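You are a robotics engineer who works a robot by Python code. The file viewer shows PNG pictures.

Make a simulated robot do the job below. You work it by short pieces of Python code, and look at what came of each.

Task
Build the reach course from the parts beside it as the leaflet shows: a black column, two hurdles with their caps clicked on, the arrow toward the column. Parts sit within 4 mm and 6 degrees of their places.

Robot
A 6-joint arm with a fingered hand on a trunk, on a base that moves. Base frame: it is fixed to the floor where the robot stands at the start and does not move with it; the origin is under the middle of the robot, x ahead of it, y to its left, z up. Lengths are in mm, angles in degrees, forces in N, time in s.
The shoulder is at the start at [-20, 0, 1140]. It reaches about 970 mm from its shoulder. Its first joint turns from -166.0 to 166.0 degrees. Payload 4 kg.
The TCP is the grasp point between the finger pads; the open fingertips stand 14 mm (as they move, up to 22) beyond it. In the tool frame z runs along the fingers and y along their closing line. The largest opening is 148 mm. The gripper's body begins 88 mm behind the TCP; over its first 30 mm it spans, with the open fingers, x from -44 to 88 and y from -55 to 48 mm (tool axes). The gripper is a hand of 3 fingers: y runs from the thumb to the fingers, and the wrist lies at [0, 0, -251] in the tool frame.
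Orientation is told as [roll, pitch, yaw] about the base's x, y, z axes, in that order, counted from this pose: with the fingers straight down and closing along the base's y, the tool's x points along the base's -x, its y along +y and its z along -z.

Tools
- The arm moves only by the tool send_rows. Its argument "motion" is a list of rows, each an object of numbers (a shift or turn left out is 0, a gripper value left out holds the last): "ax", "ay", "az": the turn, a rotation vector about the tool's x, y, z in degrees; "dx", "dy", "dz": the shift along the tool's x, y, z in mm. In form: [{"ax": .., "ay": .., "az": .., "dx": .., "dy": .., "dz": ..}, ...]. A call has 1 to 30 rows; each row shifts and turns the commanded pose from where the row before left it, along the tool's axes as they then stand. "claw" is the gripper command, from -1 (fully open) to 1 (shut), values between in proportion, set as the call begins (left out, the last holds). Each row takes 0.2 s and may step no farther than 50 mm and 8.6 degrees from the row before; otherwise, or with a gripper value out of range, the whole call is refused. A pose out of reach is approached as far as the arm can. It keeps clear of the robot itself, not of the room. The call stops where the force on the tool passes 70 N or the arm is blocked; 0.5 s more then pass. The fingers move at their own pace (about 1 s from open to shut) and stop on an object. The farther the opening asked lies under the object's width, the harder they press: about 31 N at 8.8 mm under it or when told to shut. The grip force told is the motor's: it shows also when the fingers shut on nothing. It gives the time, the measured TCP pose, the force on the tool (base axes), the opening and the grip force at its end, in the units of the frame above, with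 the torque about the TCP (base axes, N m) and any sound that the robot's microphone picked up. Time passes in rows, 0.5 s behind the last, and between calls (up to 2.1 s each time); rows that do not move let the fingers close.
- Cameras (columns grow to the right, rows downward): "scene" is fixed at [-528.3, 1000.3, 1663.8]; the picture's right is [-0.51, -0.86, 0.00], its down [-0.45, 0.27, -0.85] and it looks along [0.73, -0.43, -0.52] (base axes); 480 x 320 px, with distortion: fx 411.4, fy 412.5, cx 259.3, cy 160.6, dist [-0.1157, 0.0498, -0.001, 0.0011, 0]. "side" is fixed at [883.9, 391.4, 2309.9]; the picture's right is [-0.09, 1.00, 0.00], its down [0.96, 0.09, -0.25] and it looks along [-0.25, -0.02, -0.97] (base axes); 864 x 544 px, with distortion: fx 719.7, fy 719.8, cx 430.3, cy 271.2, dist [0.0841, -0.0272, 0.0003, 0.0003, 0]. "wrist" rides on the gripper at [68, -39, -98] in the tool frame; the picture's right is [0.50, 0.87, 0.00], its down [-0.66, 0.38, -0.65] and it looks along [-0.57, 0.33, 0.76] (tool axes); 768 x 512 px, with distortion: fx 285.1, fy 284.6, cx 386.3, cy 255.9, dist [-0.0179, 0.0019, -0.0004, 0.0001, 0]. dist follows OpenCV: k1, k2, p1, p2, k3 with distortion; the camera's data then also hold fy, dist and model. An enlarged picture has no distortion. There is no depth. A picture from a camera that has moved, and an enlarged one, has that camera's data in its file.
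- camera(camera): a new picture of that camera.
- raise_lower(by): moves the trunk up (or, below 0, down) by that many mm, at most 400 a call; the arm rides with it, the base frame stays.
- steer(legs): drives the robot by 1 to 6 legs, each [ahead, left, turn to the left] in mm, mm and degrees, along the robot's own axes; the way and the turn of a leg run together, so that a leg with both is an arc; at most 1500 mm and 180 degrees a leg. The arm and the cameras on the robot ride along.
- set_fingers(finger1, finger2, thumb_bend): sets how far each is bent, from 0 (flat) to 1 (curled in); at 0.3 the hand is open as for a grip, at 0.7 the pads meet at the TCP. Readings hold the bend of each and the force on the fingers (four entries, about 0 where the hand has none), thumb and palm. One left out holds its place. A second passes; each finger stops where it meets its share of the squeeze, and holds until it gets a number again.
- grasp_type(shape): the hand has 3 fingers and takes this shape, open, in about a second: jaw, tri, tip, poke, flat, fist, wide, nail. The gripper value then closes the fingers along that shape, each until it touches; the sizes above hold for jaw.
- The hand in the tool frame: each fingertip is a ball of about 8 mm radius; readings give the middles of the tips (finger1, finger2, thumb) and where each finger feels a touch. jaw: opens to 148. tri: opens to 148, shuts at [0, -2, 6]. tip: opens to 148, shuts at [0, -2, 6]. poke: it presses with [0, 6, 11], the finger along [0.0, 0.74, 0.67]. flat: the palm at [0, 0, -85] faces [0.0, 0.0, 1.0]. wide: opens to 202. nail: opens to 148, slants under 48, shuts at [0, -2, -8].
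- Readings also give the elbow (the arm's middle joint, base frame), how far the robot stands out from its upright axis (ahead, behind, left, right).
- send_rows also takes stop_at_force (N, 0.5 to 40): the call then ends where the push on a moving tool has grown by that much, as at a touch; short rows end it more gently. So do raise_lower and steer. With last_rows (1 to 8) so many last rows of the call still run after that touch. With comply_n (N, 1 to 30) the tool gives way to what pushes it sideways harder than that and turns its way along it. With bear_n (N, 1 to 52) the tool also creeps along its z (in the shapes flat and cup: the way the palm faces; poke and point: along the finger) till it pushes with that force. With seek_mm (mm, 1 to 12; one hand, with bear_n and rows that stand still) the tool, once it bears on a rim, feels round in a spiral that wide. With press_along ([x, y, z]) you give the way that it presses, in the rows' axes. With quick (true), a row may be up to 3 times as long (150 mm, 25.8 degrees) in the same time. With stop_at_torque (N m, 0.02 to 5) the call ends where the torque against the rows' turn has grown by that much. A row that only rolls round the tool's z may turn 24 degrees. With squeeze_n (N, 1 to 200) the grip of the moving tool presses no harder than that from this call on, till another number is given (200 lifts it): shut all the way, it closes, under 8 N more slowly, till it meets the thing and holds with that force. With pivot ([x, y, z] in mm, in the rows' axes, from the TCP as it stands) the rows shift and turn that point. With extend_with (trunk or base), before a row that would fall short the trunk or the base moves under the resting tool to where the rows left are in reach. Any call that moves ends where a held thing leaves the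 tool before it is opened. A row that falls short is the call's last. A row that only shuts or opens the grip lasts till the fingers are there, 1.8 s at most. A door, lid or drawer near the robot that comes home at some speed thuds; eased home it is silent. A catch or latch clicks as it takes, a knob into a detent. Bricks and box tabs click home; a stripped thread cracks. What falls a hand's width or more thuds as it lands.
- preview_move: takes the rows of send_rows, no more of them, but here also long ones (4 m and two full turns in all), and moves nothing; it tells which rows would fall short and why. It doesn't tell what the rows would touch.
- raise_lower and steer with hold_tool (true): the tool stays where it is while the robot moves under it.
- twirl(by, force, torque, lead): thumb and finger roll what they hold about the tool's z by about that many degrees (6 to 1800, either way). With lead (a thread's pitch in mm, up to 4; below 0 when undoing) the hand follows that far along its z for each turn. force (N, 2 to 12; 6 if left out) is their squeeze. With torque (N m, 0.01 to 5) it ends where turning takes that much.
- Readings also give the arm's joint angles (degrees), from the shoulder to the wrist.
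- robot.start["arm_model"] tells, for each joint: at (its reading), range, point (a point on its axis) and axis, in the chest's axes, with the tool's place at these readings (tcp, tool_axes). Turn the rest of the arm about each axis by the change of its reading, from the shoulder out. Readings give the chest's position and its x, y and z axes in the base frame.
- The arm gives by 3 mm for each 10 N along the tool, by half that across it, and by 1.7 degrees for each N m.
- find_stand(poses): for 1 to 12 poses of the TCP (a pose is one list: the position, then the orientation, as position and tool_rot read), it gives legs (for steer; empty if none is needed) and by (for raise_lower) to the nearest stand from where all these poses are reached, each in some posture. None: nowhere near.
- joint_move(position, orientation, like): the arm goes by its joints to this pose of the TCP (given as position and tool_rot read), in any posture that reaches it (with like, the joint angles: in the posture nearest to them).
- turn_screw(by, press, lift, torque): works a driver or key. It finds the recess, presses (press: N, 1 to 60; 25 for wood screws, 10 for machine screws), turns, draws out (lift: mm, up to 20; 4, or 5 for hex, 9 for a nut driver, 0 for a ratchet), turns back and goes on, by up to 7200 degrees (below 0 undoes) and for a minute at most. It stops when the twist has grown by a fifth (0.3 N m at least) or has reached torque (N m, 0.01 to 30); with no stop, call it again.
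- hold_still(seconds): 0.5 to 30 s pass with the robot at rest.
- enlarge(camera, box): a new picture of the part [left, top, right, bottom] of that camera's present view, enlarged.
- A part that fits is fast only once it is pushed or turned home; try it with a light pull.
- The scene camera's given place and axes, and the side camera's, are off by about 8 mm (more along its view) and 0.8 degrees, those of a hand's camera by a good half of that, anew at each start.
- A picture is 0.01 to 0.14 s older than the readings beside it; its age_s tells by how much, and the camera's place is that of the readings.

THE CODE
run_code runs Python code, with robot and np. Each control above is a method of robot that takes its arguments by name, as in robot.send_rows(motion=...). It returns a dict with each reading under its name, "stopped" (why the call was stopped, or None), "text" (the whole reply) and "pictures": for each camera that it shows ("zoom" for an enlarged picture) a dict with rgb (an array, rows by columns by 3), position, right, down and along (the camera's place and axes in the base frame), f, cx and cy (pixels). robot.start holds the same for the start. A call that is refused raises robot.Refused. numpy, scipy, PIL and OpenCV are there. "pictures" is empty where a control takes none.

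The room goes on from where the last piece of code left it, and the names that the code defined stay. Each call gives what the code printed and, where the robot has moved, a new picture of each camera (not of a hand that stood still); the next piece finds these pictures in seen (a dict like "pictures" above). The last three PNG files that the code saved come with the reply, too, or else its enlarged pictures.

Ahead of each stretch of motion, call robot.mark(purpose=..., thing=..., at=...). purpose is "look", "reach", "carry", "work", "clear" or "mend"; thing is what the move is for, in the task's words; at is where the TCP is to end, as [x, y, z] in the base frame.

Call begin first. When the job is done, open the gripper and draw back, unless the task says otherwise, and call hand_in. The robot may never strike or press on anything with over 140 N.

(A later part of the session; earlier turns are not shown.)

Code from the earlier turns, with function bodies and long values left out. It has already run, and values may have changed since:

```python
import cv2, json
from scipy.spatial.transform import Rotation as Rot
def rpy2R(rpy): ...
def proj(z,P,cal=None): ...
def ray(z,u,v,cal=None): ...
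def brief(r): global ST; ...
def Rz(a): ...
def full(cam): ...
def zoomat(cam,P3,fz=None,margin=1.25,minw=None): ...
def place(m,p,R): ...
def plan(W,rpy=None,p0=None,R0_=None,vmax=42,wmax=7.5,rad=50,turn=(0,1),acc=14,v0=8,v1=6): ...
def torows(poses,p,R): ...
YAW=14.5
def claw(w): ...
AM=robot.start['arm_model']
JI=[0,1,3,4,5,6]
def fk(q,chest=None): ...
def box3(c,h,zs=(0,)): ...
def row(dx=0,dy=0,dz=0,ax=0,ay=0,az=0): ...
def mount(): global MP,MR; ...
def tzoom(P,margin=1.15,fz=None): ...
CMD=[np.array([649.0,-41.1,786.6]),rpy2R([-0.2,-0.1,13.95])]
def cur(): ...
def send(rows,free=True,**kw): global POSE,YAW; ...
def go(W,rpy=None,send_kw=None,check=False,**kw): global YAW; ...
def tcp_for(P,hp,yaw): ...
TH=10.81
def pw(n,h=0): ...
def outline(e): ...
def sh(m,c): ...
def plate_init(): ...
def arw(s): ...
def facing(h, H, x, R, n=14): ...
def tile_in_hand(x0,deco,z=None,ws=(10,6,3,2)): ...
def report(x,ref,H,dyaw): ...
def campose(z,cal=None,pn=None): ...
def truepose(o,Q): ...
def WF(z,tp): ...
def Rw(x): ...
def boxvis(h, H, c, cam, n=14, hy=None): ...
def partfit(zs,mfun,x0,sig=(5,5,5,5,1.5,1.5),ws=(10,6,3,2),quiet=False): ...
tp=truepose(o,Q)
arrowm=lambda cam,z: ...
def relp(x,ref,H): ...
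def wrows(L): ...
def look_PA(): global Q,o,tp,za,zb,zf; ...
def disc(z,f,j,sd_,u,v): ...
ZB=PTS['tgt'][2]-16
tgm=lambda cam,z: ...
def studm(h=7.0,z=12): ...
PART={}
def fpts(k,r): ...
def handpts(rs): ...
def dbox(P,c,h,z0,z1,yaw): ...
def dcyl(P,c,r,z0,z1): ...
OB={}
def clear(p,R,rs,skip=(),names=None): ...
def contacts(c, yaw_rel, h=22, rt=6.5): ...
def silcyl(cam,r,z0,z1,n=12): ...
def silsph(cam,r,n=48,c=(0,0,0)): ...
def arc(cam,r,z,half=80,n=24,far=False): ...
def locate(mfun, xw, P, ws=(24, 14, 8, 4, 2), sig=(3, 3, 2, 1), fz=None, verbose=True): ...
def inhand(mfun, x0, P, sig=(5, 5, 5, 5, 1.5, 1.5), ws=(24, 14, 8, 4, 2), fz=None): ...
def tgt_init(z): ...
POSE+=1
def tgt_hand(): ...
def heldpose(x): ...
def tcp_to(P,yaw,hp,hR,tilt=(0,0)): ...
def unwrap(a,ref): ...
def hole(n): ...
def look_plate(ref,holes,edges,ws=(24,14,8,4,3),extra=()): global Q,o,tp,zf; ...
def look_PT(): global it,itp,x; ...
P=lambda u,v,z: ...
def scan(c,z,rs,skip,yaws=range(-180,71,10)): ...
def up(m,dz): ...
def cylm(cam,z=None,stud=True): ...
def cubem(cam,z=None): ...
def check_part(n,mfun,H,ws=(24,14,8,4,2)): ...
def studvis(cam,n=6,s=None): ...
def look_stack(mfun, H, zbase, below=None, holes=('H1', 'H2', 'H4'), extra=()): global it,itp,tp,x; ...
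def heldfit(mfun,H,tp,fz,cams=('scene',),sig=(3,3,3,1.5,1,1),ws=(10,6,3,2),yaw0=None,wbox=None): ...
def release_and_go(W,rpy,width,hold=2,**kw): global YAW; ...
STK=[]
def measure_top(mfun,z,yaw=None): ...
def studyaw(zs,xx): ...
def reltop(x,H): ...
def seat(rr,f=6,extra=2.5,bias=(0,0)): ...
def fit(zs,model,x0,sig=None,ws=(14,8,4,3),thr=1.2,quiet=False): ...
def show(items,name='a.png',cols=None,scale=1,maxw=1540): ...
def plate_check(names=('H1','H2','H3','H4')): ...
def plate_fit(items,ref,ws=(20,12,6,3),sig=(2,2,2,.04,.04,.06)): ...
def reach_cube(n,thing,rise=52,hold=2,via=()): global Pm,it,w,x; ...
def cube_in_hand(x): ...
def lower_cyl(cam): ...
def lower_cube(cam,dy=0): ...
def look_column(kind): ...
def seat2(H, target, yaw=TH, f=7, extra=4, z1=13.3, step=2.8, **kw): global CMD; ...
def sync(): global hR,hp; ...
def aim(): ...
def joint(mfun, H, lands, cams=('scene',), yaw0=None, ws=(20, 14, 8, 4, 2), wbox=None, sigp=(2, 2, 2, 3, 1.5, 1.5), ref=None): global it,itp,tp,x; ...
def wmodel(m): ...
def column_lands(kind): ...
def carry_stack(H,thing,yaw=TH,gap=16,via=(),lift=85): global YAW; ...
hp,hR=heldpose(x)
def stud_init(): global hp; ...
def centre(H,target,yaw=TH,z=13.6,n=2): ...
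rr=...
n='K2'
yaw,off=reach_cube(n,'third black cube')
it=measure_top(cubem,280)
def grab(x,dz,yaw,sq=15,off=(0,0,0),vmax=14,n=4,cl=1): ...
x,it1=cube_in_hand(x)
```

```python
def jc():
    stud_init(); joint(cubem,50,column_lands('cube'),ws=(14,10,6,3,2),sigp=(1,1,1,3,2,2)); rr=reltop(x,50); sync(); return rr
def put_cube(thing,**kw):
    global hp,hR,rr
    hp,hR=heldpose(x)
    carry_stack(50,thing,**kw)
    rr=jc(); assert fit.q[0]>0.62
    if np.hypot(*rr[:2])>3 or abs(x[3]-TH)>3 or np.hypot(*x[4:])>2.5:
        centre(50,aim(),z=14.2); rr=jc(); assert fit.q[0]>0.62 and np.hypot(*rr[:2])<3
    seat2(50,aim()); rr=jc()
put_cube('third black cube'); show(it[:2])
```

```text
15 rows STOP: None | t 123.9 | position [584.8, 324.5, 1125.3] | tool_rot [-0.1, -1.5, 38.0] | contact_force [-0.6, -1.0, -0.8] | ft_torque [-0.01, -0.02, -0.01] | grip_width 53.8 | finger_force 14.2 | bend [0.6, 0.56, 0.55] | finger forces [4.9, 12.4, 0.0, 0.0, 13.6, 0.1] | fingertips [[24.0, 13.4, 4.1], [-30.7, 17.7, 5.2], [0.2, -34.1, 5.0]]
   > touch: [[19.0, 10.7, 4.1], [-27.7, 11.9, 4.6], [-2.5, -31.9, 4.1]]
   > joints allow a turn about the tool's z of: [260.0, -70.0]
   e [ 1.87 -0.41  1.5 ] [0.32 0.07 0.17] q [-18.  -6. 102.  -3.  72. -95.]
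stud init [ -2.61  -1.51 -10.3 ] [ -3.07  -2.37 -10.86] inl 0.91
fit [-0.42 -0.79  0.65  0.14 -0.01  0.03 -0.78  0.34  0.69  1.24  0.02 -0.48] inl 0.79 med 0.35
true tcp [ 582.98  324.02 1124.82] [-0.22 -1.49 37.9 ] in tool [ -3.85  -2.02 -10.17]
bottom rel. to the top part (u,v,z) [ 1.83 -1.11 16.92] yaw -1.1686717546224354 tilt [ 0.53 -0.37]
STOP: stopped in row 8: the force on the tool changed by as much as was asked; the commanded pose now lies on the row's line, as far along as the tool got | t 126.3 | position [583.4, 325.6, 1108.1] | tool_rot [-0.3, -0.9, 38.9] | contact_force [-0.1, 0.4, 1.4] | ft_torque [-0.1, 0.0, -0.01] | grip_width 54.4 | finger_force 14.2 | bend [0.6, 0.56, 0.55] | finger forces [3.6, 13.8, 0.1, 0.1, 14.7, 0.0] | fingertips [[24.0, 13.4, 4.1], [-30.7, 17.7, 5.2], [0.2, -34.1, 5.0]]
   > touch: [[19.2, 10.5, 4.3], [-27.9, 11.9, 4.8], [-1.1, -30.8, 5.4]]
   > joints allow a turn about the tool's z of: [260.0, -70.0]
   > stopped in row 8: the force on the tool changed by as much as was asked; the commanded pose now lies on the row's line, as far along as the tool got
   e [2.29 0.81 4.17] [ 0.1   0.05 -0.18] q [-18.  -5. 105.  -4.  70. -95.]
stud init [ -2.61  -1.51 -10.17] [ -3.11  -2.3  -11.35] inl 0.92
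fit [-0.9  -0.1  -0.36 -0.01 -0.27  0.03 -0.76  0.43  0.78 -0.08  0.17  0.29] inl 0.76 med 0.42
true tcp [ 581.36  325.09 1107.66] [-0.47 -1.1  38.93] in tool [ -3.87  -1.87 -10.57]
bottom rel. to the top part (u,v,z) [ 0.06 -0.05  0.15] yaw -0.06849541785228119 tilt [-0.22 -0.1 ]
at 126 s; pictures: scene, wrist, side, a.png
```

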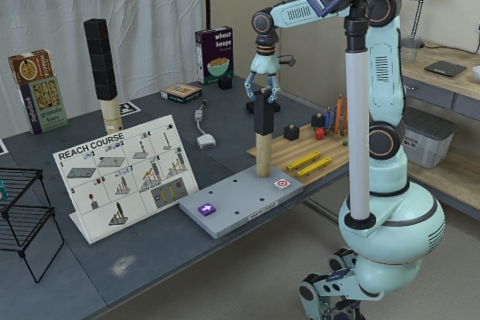

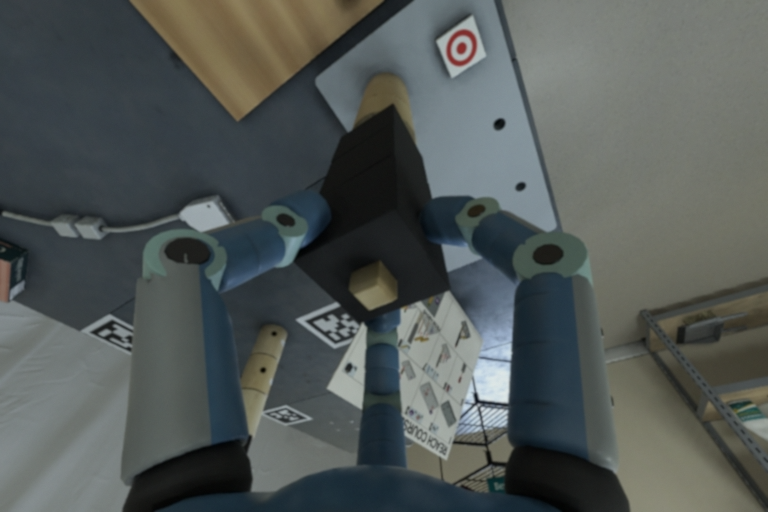

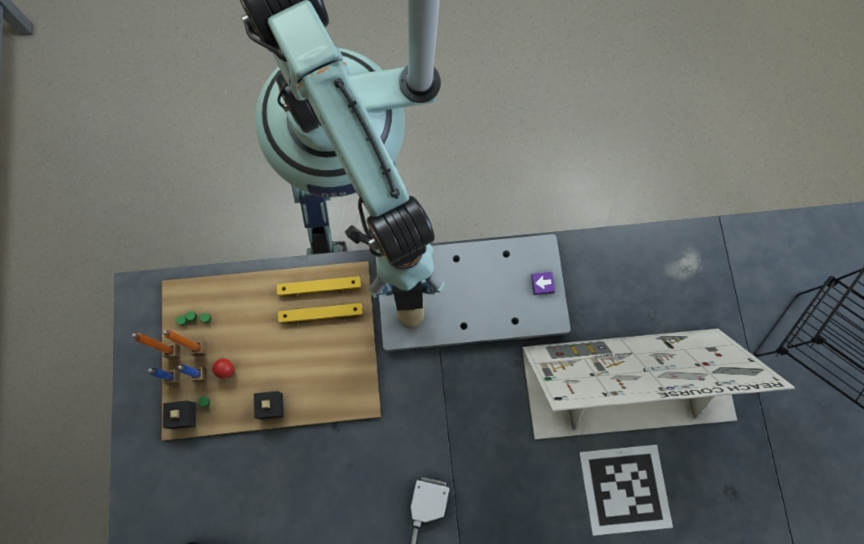

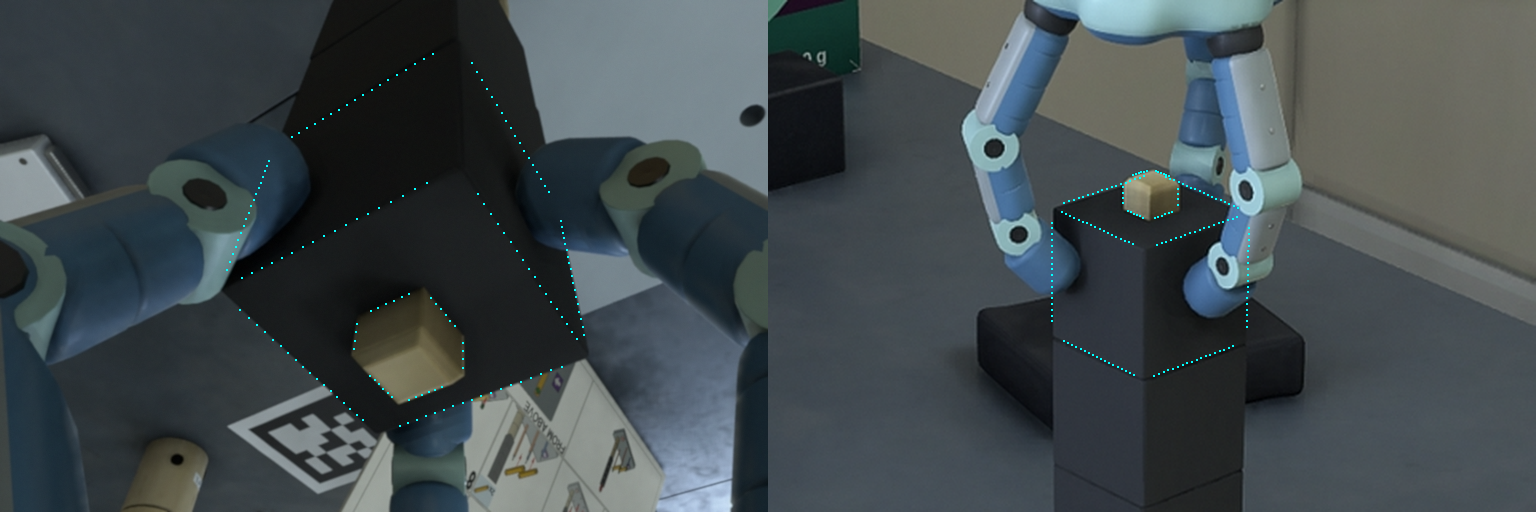

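```python
def next_cube(n_,thing,ztop,**kw):
    global n,yaw,off,x,it
    CMD[0]=tp[0].copy(); CMD[1]=tp[1].copy()
    n=n_; yaw,off=reach_cube(n,thing,**kw)
    measure_top(cubem,ztop)
    x,w,Pm=check_part(n,cubem,50); assert fit.q[0]>0.55 and np.linalg.norm(x[:3]-PART[n][:3])<5
    OB.pop(n)
    r=grab(x,-10,x[3]+30,sq=14,off=off,cl=claw(44)); assert min(np.array(r['finger forces'])[[0,1,4]])>2
    x,it=cube_in_hand(x); assert fit.q[0]>0.55
next_cube('K3','fourth black cube',330)
put_cube('fourth black cube'); show(it[:2])
```

```text
17 rows STOP: None | t 131.0 | position [796.4, 52.3, 843.1] | tool_rot [0.2, 0.2, 40.6] | contact_force [-0.9, 0.2, 0.7] | ft_torque [0.0, 0.0, -0.02] | grip_width 76.6 | finger_force 0.1 | bend [0.5, 0.49, 0.49] | finger forces [0.1, 0.0, 0.0, 0.1, 0.1, 0.0] | fingertips [[39.4, 23.4, 6.0], [-40.3, 22.6, 5.1], [0.4, -45.5, 5.8]]
   > joints allow a turn about the tool's z of: [310.0, -30.0]
   e [-1.22  0.86 -1.19] [0.02 0.28 0.02] q [  22.   36.   87.    5.   48. -141.]
fit [ 585.27  325.86 1118.14   10.3     0.17   -0.53] inl 0.85 med 0.43
top part [  0.39   0.98 330.23] yaw -0.5063472126980653
fit [800.56  51.68 818.12  11.09] inl 0.78 med 0.30
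seen - known [ 0.48 -0.22  0.84] yaw 11.085511850988206
STOP: None | t 134.0 | position [798.0, 50.9, 807.6] | tool_rot [-0.1, 0.5, 41.2] | contact_force [0.0, 0.4, 0.4] | ft_torque [0.02, 0.02, 0.02] | grip_width 53.4 | finger_force 13.2 | bend [0.59, 0.56, 0.55] | finger forces [8.7, 12.6, 0.1, 0.0, 12.9, 0.0] | fingertips [[24.4, 14.3, 4.0], [-29.9, 18.6, 4.8], [0.3, -34.3, 5.5]]
   > mean force: [0.25, -0.01, 0.2]
   > touch: [[19.9, 11.7, 4.1], [-27.2, 13.2, 5.5], [-2.3, -28.5, 5.9]]
   > joints allow a turn about the tool's z of: [310.0, -30.0]
   e [-0.07 -0.24 -0.44] [-0.3   0.23  0.09] q [  21.   40.   87.    4.   44. -141.]
fit [799.85  52.79 817.94  12.93  -0.34   0.62] inl 0.80 med 0.35
   in tool [ -2.44   0.09 -10.02] yaw rel -28.20188516184441
16 rows STOP: None | t 137.7 | position [584.2, 324.9, 1173.1] | tool_rot [0.0, -0.2, 39.1] | contact_force [0.0, -0.3, -0.9] | ft_torque [0.01, -0.02, -0.02] | grip_width 52.5 | finger_force 14.2 | bend [0.6, 0.56, 0.55] | finger forces [5.7, 14.1, 0.0, 0.0, 15.0, 0.1] | fingertips [[23.9, 13.8, 4.7], [-31.2, 17.1, 5.0], [0.3, -34.8, 5.5]]
   > touch: [[19.0, 11.2, 4.2], [-28.0, 12.6, 4.6], [-3.5, -30.6, 5.1]]
   > joints allow a turn about the tool's z of: [260.0, -70.0]
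   e [ 0.68  0.62 -1.01] [-0.02  0.34  0.09] q [-19.  -6.  94.  -3.  82. -96.]
stud init [ -2.51  -1.45 -10.02] [ -2.99  -1.72 -10.78] inl 0.88
fit [-1.62  0.09 -0.24 -0.01  0.09 -0.01 -0.78  0.39  0.76  1.46 -0.48  0.04] inl 0.81 med 0.33
true tcp [ 582.08  324.52 1173.62] [-0.1  -0.33 39.02] in tool [ -3.76  -1.33 -10.02]
bottom rel. to the top part (u,v,z) [ 0.11  0.26 15.53] yaw -1.4476982321696408 tilt [0.35 0.51]
STOP: stopped in row 8: the force on the tool changed by as much as was asked; the commanded pose now lies on the row's line, as far along as the tool got | t 140.2 | position [584.0, 323.2, 1156.5] | tool_rot [-0.5, -0.2, 40.6] | contact_force [0.9, 0.0, 2.0] | ft_torque [-0.04, -0.03, 0.01] | grip_width 53.0 | finger_force 14.5 | bend [0.6, 0.56, 0.55] | finger forces [4.5, 14.9, 0.1, 0.1, 15.9, 0.1] | fingertips [[24.0, 13.5, 5.3], [-31.2, 17.1, 5.0], [-0.1, -34.3, 4.7]]
   > touch: [[19.3, 10.4, 5.4], [-28.6, 13.3, 5.1], [-1.3, -29.9, 5.0]]
   > joints allow a turn about the tool's z of: [270.0, -70.0]
   > stopped in row 8: the force on the tool changed by as much as was asked; the commanded pose now lies on the row's line, as far along as the tool got
   e [ 2.41 -0.94  2.43] [-0.05  0.36  0.13] q [-19.  -6.  97.  -4.  79. -97.]
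stud init [ -2.57  -1.48 -10.02] [ -3.11  -1.58 -11.05] inl 0.92
fit [-0.92  0.43  0.88  0.01 -0.34 -0.12 -0.39  0.14  0.43  0.44  0.39  0.83] inl 0.73 med 0.47
true tcp [ 581.88  324.1  1158.16] [-0.72 -0.47 40.49] in tool [ -3.51  -1.44 -10.63]
bottom rel. to the top part (u,v,z) [-0.53 -1.22  0.7 ] yaw -0.4452160486610488 tilt [-0.87  0.4 ]
at 140 s; pictures: scene, wrist, side, a.png
```

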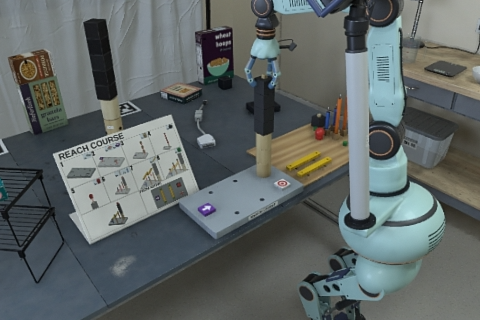

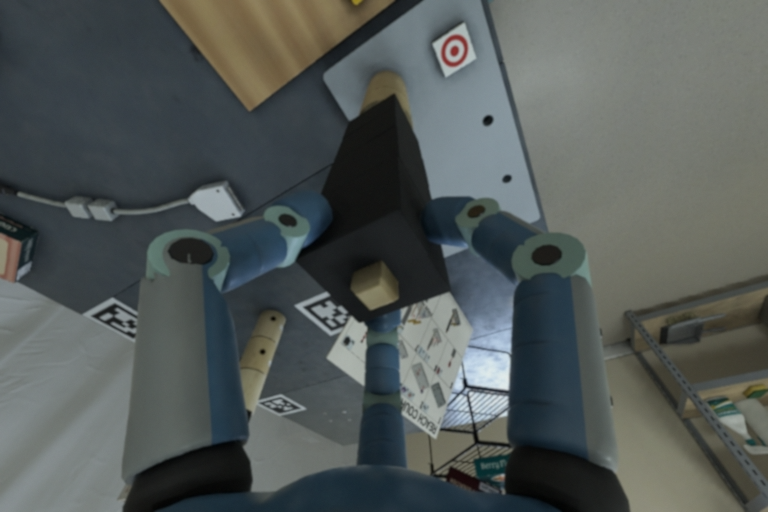

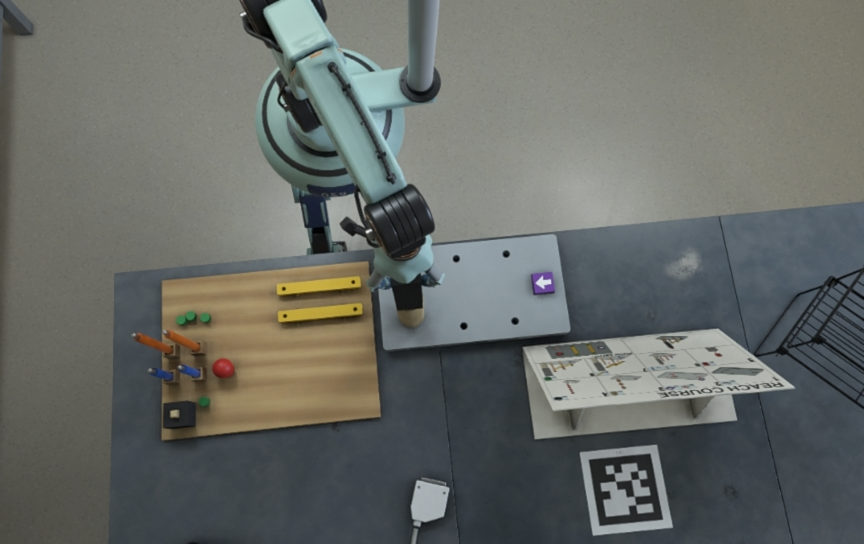

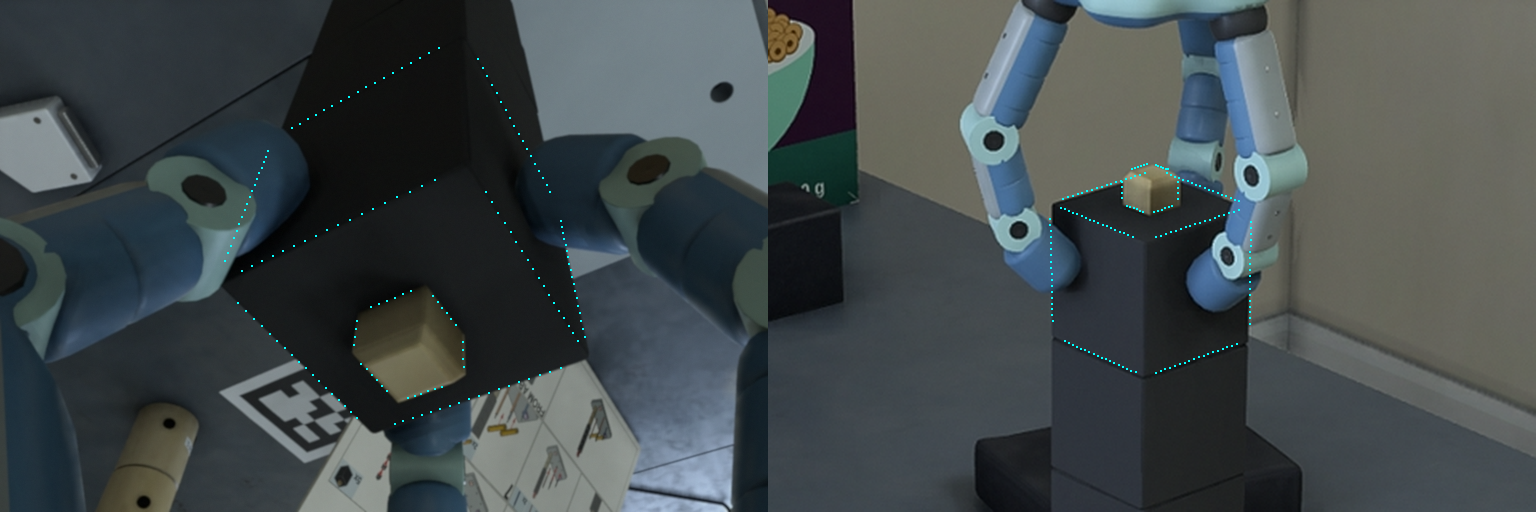

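```python
def pathclear(poses,rs,skip=(),names=None):
    out=[]
    for i,(p_,R_) in enumerate(poses):
        d,n_=clear(p_,R_,rs,skip,names); out.append((d,n_,i,p_.round(0)))
    return out
c=PART['K1'][:3]; p=tp[0]; yaw=PART['K1'][3]+30; off=-2.5*Rz(PART['K1'][3])[:,0]; g=c+off
d=(g-p)[:2]; d/=np.linalg.norm(d); zt=p[2]+52
W=[p+[0,0,52],np.r_[p[:2]+d*125,zt],[g[0],g[1],900],[g[0],g[1],ZB+77]]
rows,poses,y=plan(W,[0,0,yaw],p0=p,R0_=tp[1],rad=[14,45,45],v0=6,vmax=46)
print(len(rows))
for o_ in pathclear(poses,(46,46,46),skip=('K1',))[-12:]: print(o_)
print(clear(np.r_[g[:2],ZB+40],rpy2R([0,0,yaw]),(46,46,46),('K1',)))
```

```text
19
(244.66308876649848, 'o2', 7, array([ 690.,  130., 1133.]))
(207.3633034961946, 'o2', 8, array([ 706.,  100., 1106.]))
(172.86083184076227, 'o2', 9, array([ 723.,   70., 1078.]))
(143.02204686850763, 'o2', 10, array([ 739.,   40., 1051.]))
(110.82611878727177, 'o2', 11, array([ 756.,   11., 1024.]))
(78.22878479638726, 'o2', 12, array([772., -19., 997.]))
(52.42442733866769, 'o2', 13, array([789., -49., 969.]))
(29.930068397647922, 'b2', 14, array([806., -79., 942.]))
(15.49029796300761, 'b2', 15, array([ 822., -108.,  913.]))
(13.978885803087021, 'b1', 16, array([ 830., -123.,  881.]))
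(7.971452653722707, 'b1', 17, array([ 831., -125.,  856.]))
(6.944265946215214, 'b1', 18, array([ 831., -125.,  844.]))
(5.0163309751890495, 'b1')
at 140 s; pictures: none, as the robot has not moved
```

```python
CMD[0]=tp[0].copy(); CMD[1]=tp[1].copy()
n='K1'; yaw,off=reach_cube(n,'fifth black cube',via=[[826,-40,1000]])
it0=measure_top(cubem,380)
x,w,Pm=check_part(n,cubem,50); print(fit.q)
show([(w,Pm)]+it0[:1])
```

```text
21 rows STOP: None | t 145.7 | position [833.1, -124.3, 842.8] | tool_rot [0.2, 0.2, 40.6] | contact_force [0.7, 0.1, -0.1] | ft_torque [0.02, -0.03, 0.0] | grip_width 75.9 | finger_force 0.0 | bend [0.5, 0.49, 0.49] | finger forces [0.0, 0.0, 0.1, 0.1, 0.0, 0.0] | fingertips [[40.0, 22.9, 6.2], [-40.4, 22.3, 5.5], [0.2, -45.3, 5.2]]
   > joints allow a turn about the tool's z of: [320.0, -10.0]
   e [ 1.72  1.08 -1.49] [ 0.02  0.28 -0.01] q [  37.   49.   63.    7.   60. -156.]
fit [ 585.54  325.4  1167.99   10.5     0.16   -0.19] inl 0.81 med 0.39
top part [  0.57   0.47 380.08] yaw -0.3075586226064235
fit [ 832.37 -125.58  818.05   11.14] inl 0.73 med 0.34
seen - known [-1.47 -0.67  0.77] yaw 11.13838258806302
(np.float64(0.7329545454545454), np.float64(0.3368636510444399))
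at 146 s; pictures: scene, wrist, side, a.png
```

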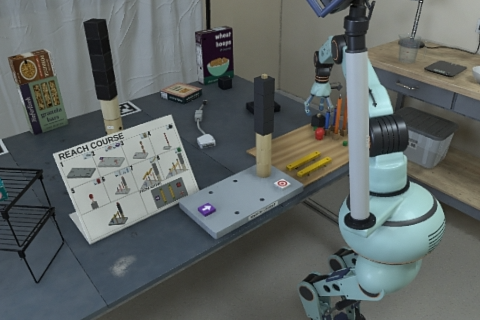

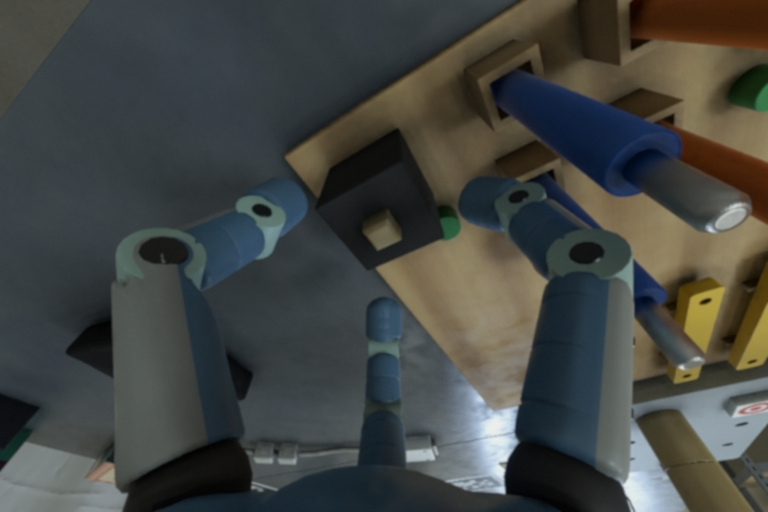

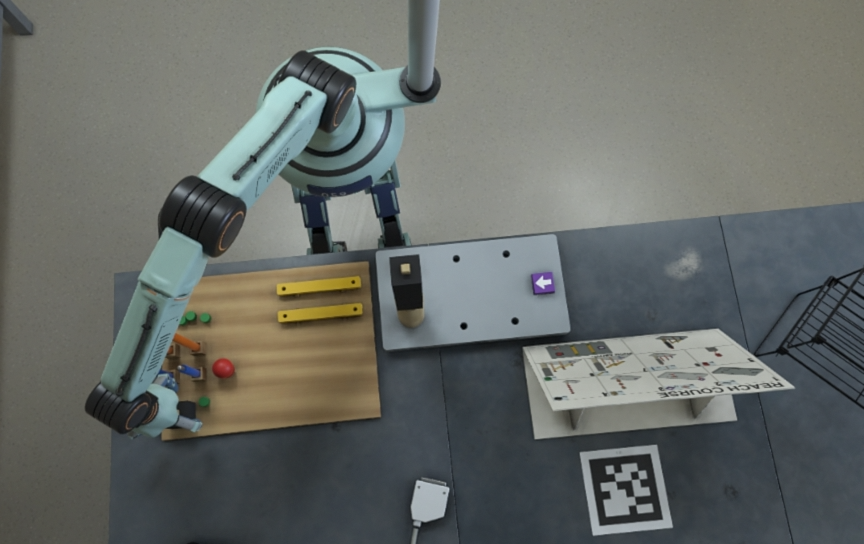

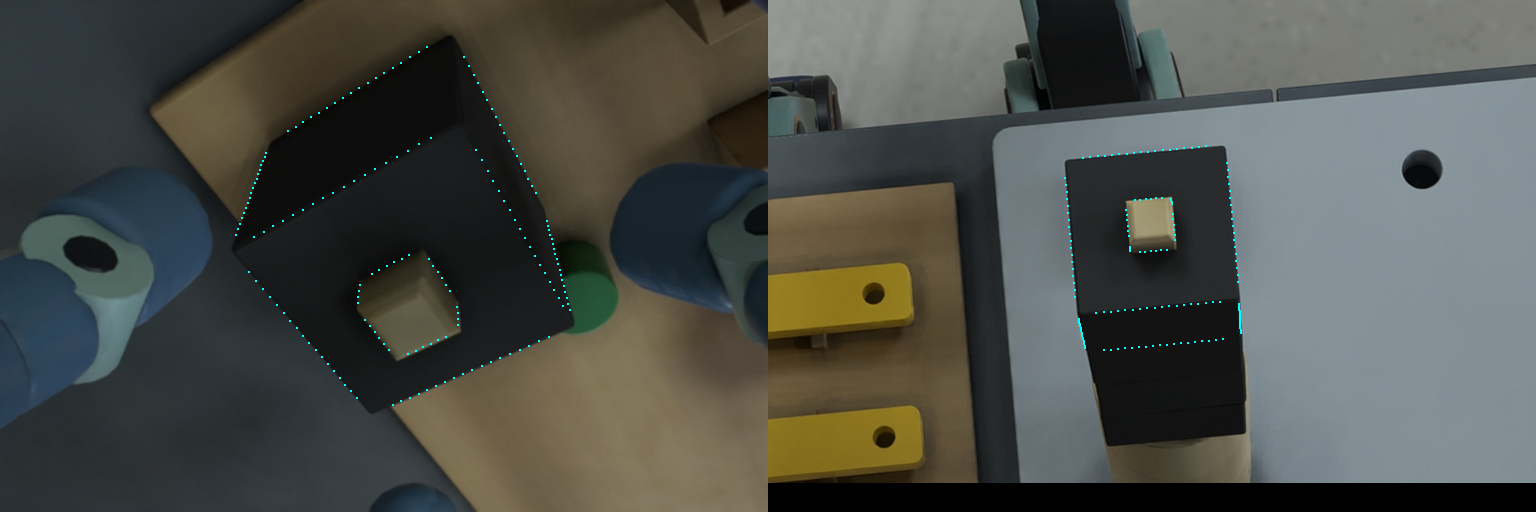

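```python
fz=full('wrist'); 
def ez(box,cam='wrist'):
    z=robot.enlarge(camera=cam,box=[float(b) for b in box])['pictures']['zoom']; z['cam']=cam; z['pose']=POSE; return z
zs_=[ez([570,100,768,232+10]),ez([440,20,620,140]),ez([580,260,768,385]),ez([640,30,768,130])]
SAVE_K1=dict(fz=fz,zs=zs_,cmd=cur(),x=x.copy())
show([(z,None) for z in zs_])
```

```text
at 146 s; pictures: a.png
```

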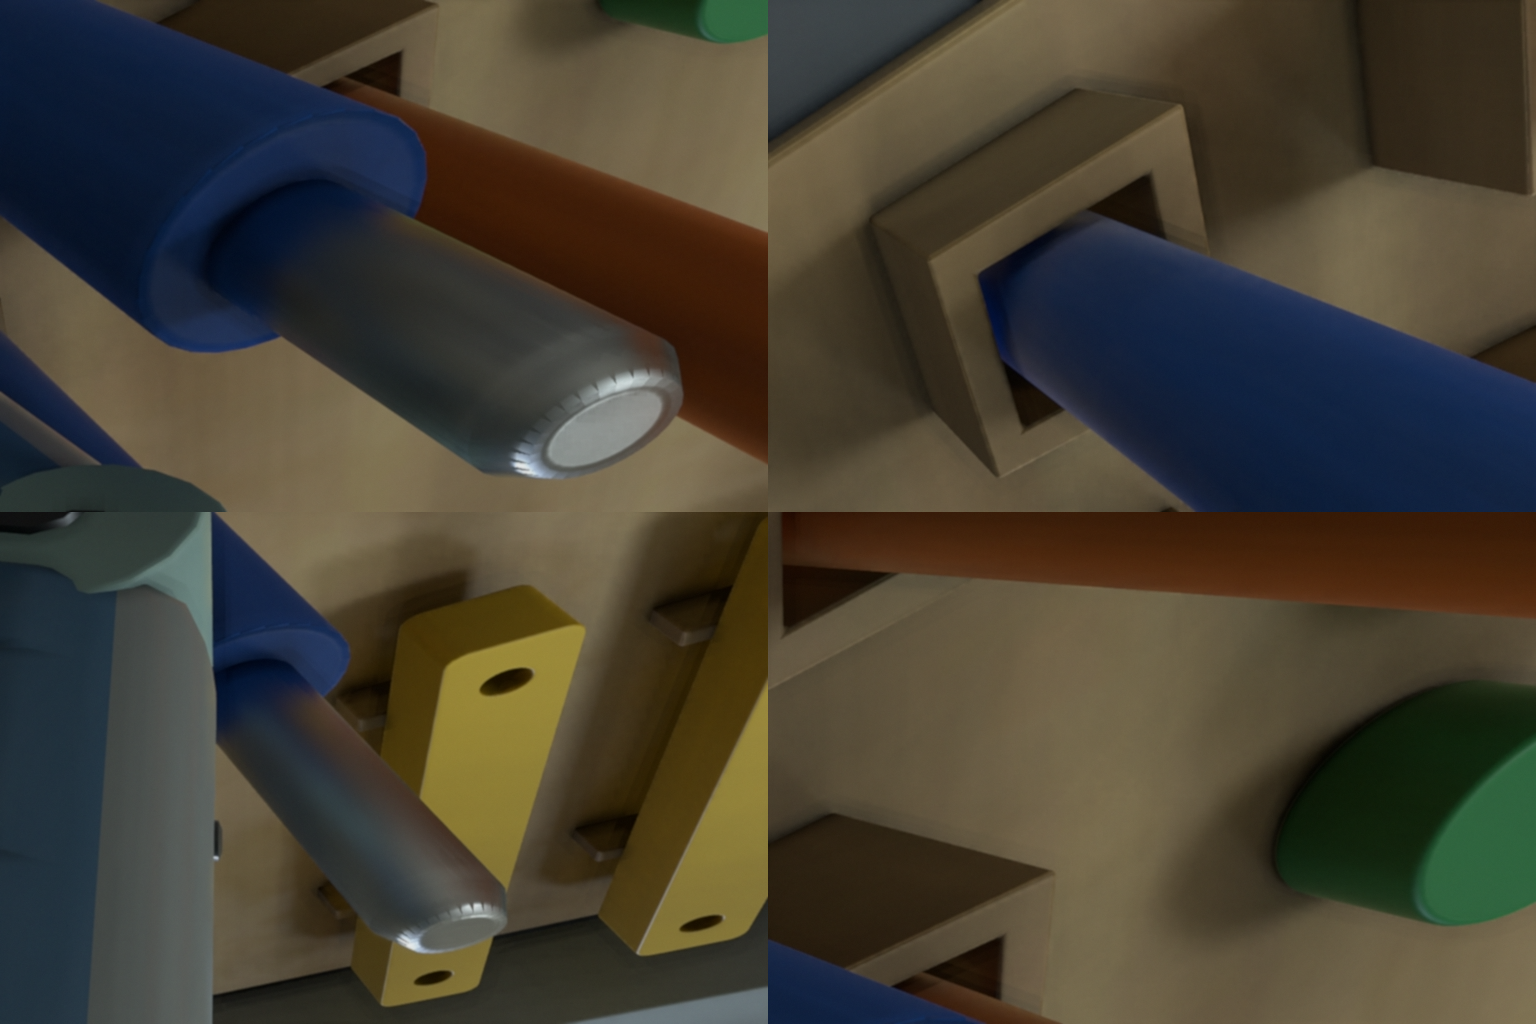

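```python
OB.pop('K1')
r=grab(x,-10,x[3]+30,sq=14,off=off,cl=claw(44)); assert min(np.array(r['finger forces'])[[0,1,4]])>2
x,it=cube_in_hand(x); print(fit.q)
hp,hR=heldpose(x)
t=STK[-1]; g,a=tcp_to(np.r_[t[:2],t[2]+50+16],TH,hp,hR); a=unwrap(a,YAW); p,_=cur()
zt=g[2]+22; d=(g-p)[:2]; d=d/np.linalg.norm(d)
W=[p+[0,0,85],np.r_[g[:2]-d*100,zt],[g[0],g[1],zt],g]
rows,poses,y=plan(W,a,turn=(0.25,0.85),rad=[35,50,18],v0=3,vmax=44)
print(len(rows))
for o_ in pathclear(poses,(33,36,36))[:10]: print(o_)
show(it)
```

```text
STOP: None | t 148.5 | position [830.5, -126.2, 807.0] | tool_rot [0.2, 0.2, 41.1] | contact_force [0.2, 0.3, 0.3] | ft_torque [0.04, 0.04, 0.03] | grip_width 52.6 | finger_force 13.9 | bend [0.59, 0.55, 0.56] | finger forces [8.6, 12.4, 0.0, 0.0, 13.0, 0.0] | fingertips [[26.1, 15.0, 4.0], [-30.0, 19.4, 5.6], [0.1, -33.7, 5.3]]
   > mean force: [0.11, 0.02, -0.09]
   > touch: [[20.3, 11.5, 3.6], [-26.6, 13.8, 4.1], [-1.7, -29.1, 4.8]]
   > joints allow a turn about the tool's z of: [330.0, -10.0]
   e [ 0.49 -0.09 -0.84] [ 0.01  0.21 -0.03] q [  37.   52.   64.    7.   56. -157.]
fit [ 831.59 -124.46  817.61   13.55   -0.37    0.08] inl 0.78 med 0.39
   in tool [-2.18  0.32 -9.99] yaw rel -27.567511361326503
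(np.float64(0.7784090909090909), np.float64(0.38929599040043805))
20
(7.879594686518992, 'b1', 0, array([ 830., -126.,  817.]))
(8.04954566914838, 'b1', 1, array([ 830., -126.,  839.]))
(16.243977300305808, 'b1', 2, array([ 829., -125.,  875.]))
(20.203438600038943, 'b2', 3, array([ 820., -107.,  911.]))
(32.26750712506783, 'b2', 4, array([804., -79., 939.]))
(56.98145691823177, 'o2', 5, array([789., -51., 966.]))
(79.26809200905626, 'o2', 6, array([773., -22., 994.]))
(110.20247725531621, 'o2', 7, array([ 758.,    6., 1021.]))
(141.22241866219204, 'o2', 8, array([ 743.,   34., 1049.]))
(170.44355497382236, 'o2', 9, array([ 727.,   62., 1076.]))
at 149 s; pictures: scene, wrist, side, a.png
```

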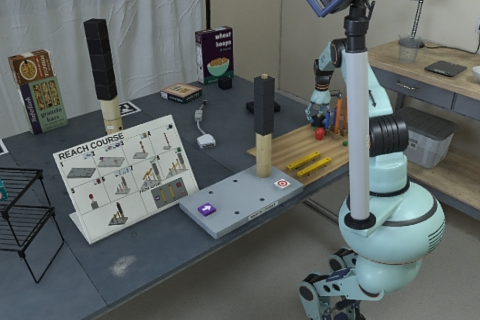

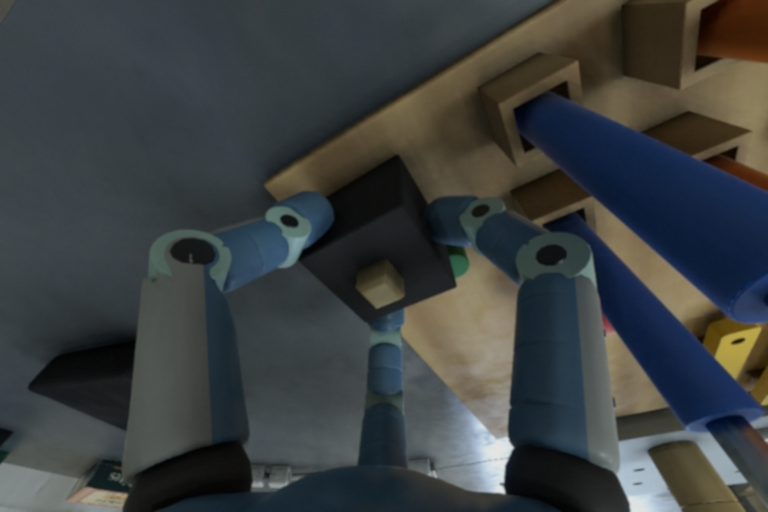

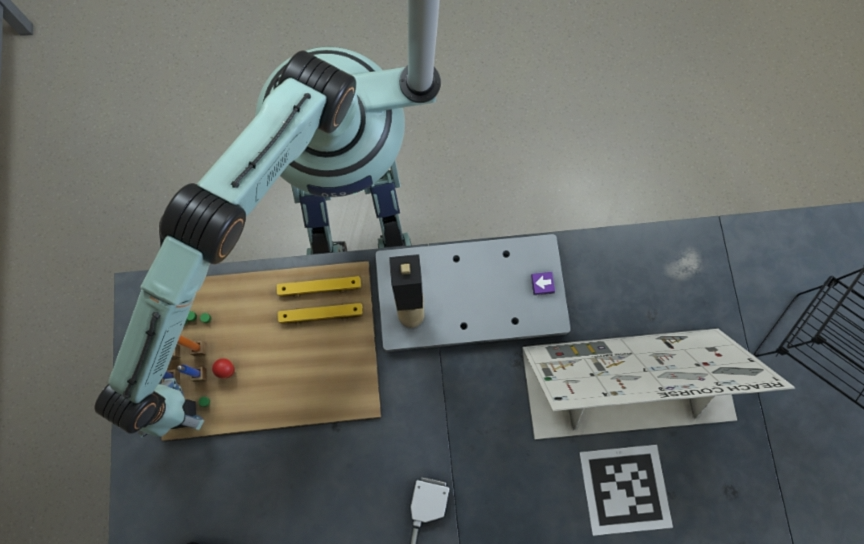

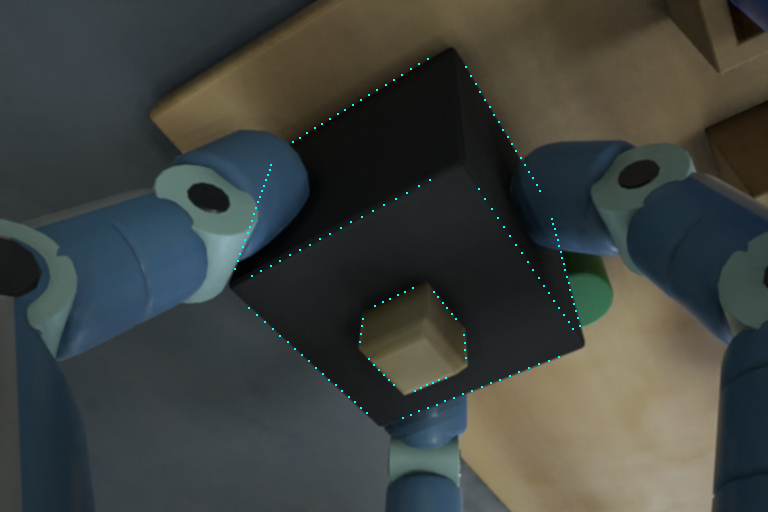

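```python
SAVE_K1b=dict(fz=full('wrist'),zs=[ez([460,30,640,170]),ez([600,0,768,112]),ez([640,240,768,340]),ez([640,380,768,470])],cmd=cur(),x=x.copy())
put_cube('fifth black cube')
show(it[:2])
```

```text
20 rows STOP: None | t 152.9 | position [584.7, 322.8, 1223.5] | tool_rot [0.4, -0.3, 38.5] | contact_force [0.7, -0.5, -1.0] | ft_torque [0.01, 0.05, 0.0] | grip_width 52.2 | finger_force 14.2 | bend [0.6, 0.55, 0.55] | finger forces [5.5, 13.7, 0.1, 0.0, 15.0, 0.1] | fingertips [[24.5, 13.0, 5.2], [-30.6, 17.4, 6.2], [0.2, -34.4, 6.3]]
   > touch: [[19.0, 10.4, 4.3], [-28.2, 12.5, 6.9], [-1.1, -30.0, 4.9]]
   > joints allow a turn about the tool's z of: [260.0, -70.0]
   e [ 0.68 -1.06 -0.5 ] [ 0.12 -0.01  0.12] q [-19.  -5.  86.  -3.  90. -96.]
stud init [-2.39 -1.38 -9.99] [ -3.27  -1.9  -10.88] inl 0.88
fit [-1.1  -1.3  -0.38 -0.1  -0.34  0.05 -0.76  0.42  0.84  1.27 -0.82  0.54] inl 0.81 med 0.31
true tcp [ 583.09  322.3  1223.5 ] [ 0.04 -0.45 38.46] in tool [ -4.03  -1.48 -10.04]
bottom rel. to the top part (u,v,z) [ 0.73 -1.77 15.57] yaw -1.1734934787422606 tilt [0.24 0.6 ]
STOP: stopped in row 8: the force on the tool changed by as much as was asked; the commanded pose now lies on the row's line, as far along as the tool got | t 155.3 | position [583.0, 324.7, 1207.9] | tool_rot [-0.3, -0.5, 39.5] | contact_force [-0.3, 0.3, 1.3] | ft_torque [0.01, 0.01, 0.02] | grip_width 52.2 | finger_force 13.9 | bend [0.6, 0.55, 0.55] | finger forces [4.7, 14.8, 0.1, 0.0, 15.7, 0.0] | fingertips [[24.5, 13.0, 5.2], [-30.6, 17.4, 6.2], [0.6, -34.0, 4.8]]
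   > touch: [[19.3, 9.8, 3.6], [-29.2, 13.2, 6.0], [-2.1, -29.6, 5.3]]
   > joints allow a turn about the tool's z of: [260.0, -70.0]
   > stopped in row 8: the force on the tool changed by as much as was asked; the commanded pose now lies on the row's line, as far along as the tool got
   e [1.59 0.97 4.01] [-0.    0.34 -0.14] q [-19.  -6.  89.  -4.  87. -96.]
stud init [ -2.39  -1.38 -10.04] [ -3.35  -1.58 -11.2 ] inl 0.94
fit [-1.51 -0.55 -0.3   0.07 -0.2  -0.   -0.86  0.38  0.86 -0.03  0.47  0.14] inl 0.74 med 0.37
true tcp [ 580.7   323.67 1207.59] [-0.38 -0.7  39.5 ] in tool [ -4.21  -1.2  -10.35]
bottom rel. to the top part (u,v,z) [-0.97 -0.17  0.  ] yaw -0.1227413433611968 tilt [-0.39 -0.05]
at 155 s; pictures: scene, wrist, side, a.png
```

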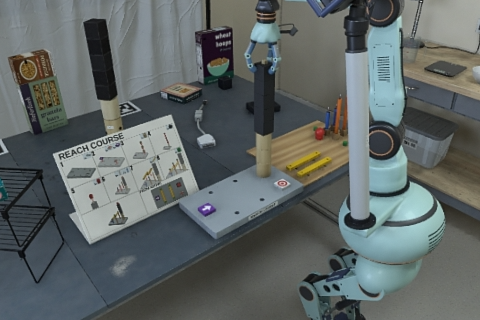

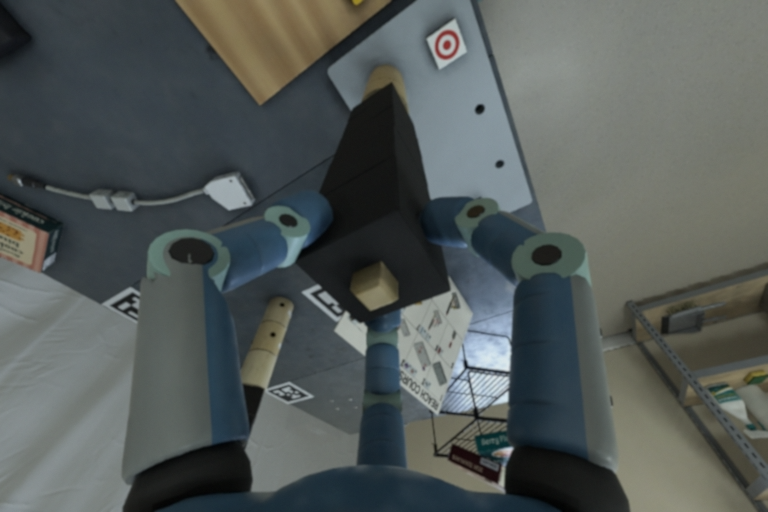

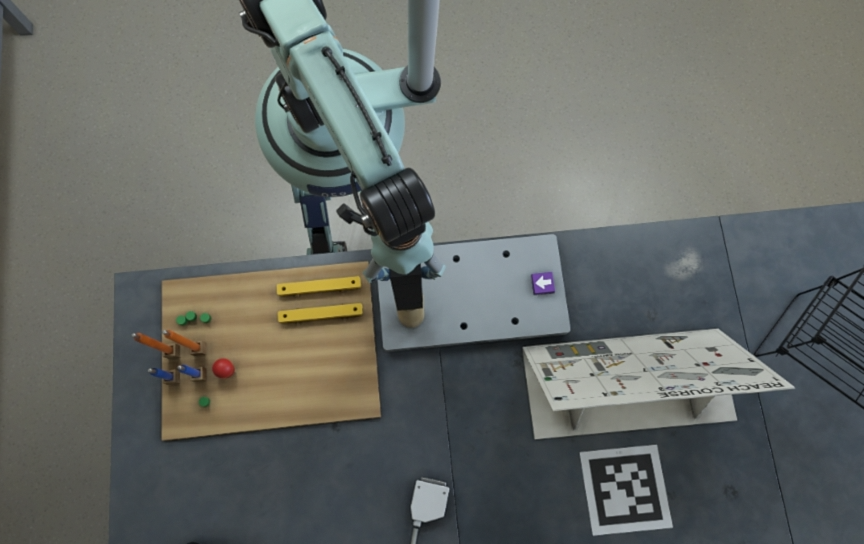

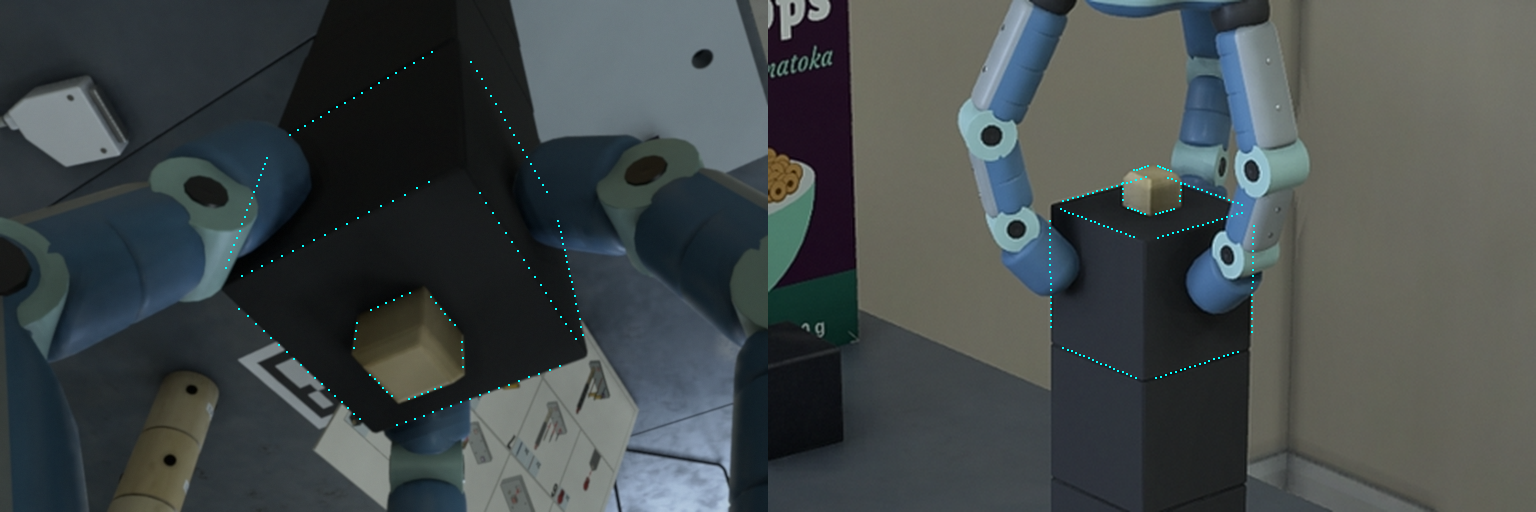

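```python
print(PART); print(AM); print(JI)
q=np.array(ST['joint angles']); print(q, ST['elbow'], ST['chest position'], ST['chest axes'])
a,B,pts=fk(q); print(a,np.round(pts))
Pl=np.vstack([np.linspace(pts[i],pts[i+1],20) for i in range(5)]+[np.linspace(pts[5],a,20)])
z1=zoomat('side',np.array([pts[2],pts[4],a]),margin=1.5); z2=zoomat('scene',np.array([pts[2],pts[4],a]),margin=1.3)
show([(z1,Pl),(z2,Pl)])
```

```text
{'K1': array([ 833.83, -124.92,  817.29,   10.61,   -0.  ,   -0.  ]), 'K2': array([715.43,  41.56, 817.29,   1.46,  -0.  ,  -0.  ]), 'K3': array([800.07,  51.9 , 817.29,  10.58,  -0.  ,  -0.  ]), 'K4': array([682.76, 212.91, 817.29,  11.01,  -0.  ,  -0.  ]), 'K5': array([766.31, 228.81, 817.29,  10.81,  -0.  ,  -0.  ]), 'W1': array([816.86, -36.76, 826.49,  10.72,  -0.  ,  -0.  ]), 'W2': array([699.48, 124.54, 826.74,  12.43,  -0.  ,  -0.  ]), 'W3': array([783.02, 140.35, 826.54,  11.59,  -0.  ,  -0.  ])}
{'at': [32.84, 12.64, 0.0, 115.88, 5.02, 45.96, -126.15], 'range': [[-164.0, 164.0], [-84.0, 118.0], [0.0, 0.0], [2.0, 147.0], [-164.0, 164.0], [-115.0, 115.0], [-172.0, 172.0]], 'point': [[30.0, 0.0, -167.5], [30.0, 0.0, 0.0], [50.7, -13.3, 109.6], [130.0, -64.6, 357.0], [222.6, -124.3, 317.9], [377.1, -224.0, 171.5], [385.2, -224.0, 102.0]], 'axis': [[0.0, 0.0, -1.0], [0.5423, 0.8402, 0.0], [0.0, 0.0, 0.0], [0.5423, 0.8402, 0.0], [0.6573, -0.4243, -0.6228], [0.586, 0.8074, 0.0685], [0.1163, -0.0002, -0.9932]], 'slides': [False, False, False, False, False, False, False], 'tcp': [406.2, -224.1, -77.5], 'tool_axes': [[-0.9932, 0.0001, -0.1163], [0.0002, 1.0, -0.0002], [0.1163, -0.0002, -0.9932]]}
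[0, 1, 3, 4, 5, 6]
[-19.3  -5.9   0.   89.3  -3.5  86.8 -95.9] [290.8, 136.8, 1435.8] [198.0, 110.2, 1071.8] [[0.9539, 0.2463, -0.1717], [-0.25, 0.9683, 0.0], [0.1662, 0.0429, 0.9852]]
[ 580.9   324.11 1208.21] [[ 199.  110.  902.]
 [ 227.  118. 1067.]
 [ 289.  133. 1437.]
 [ 383.  194. 1470.]
 [ 579.  324. 1459.]
 [ 579.  324. 1389.]]
at 155 s; pictures: a.png
```

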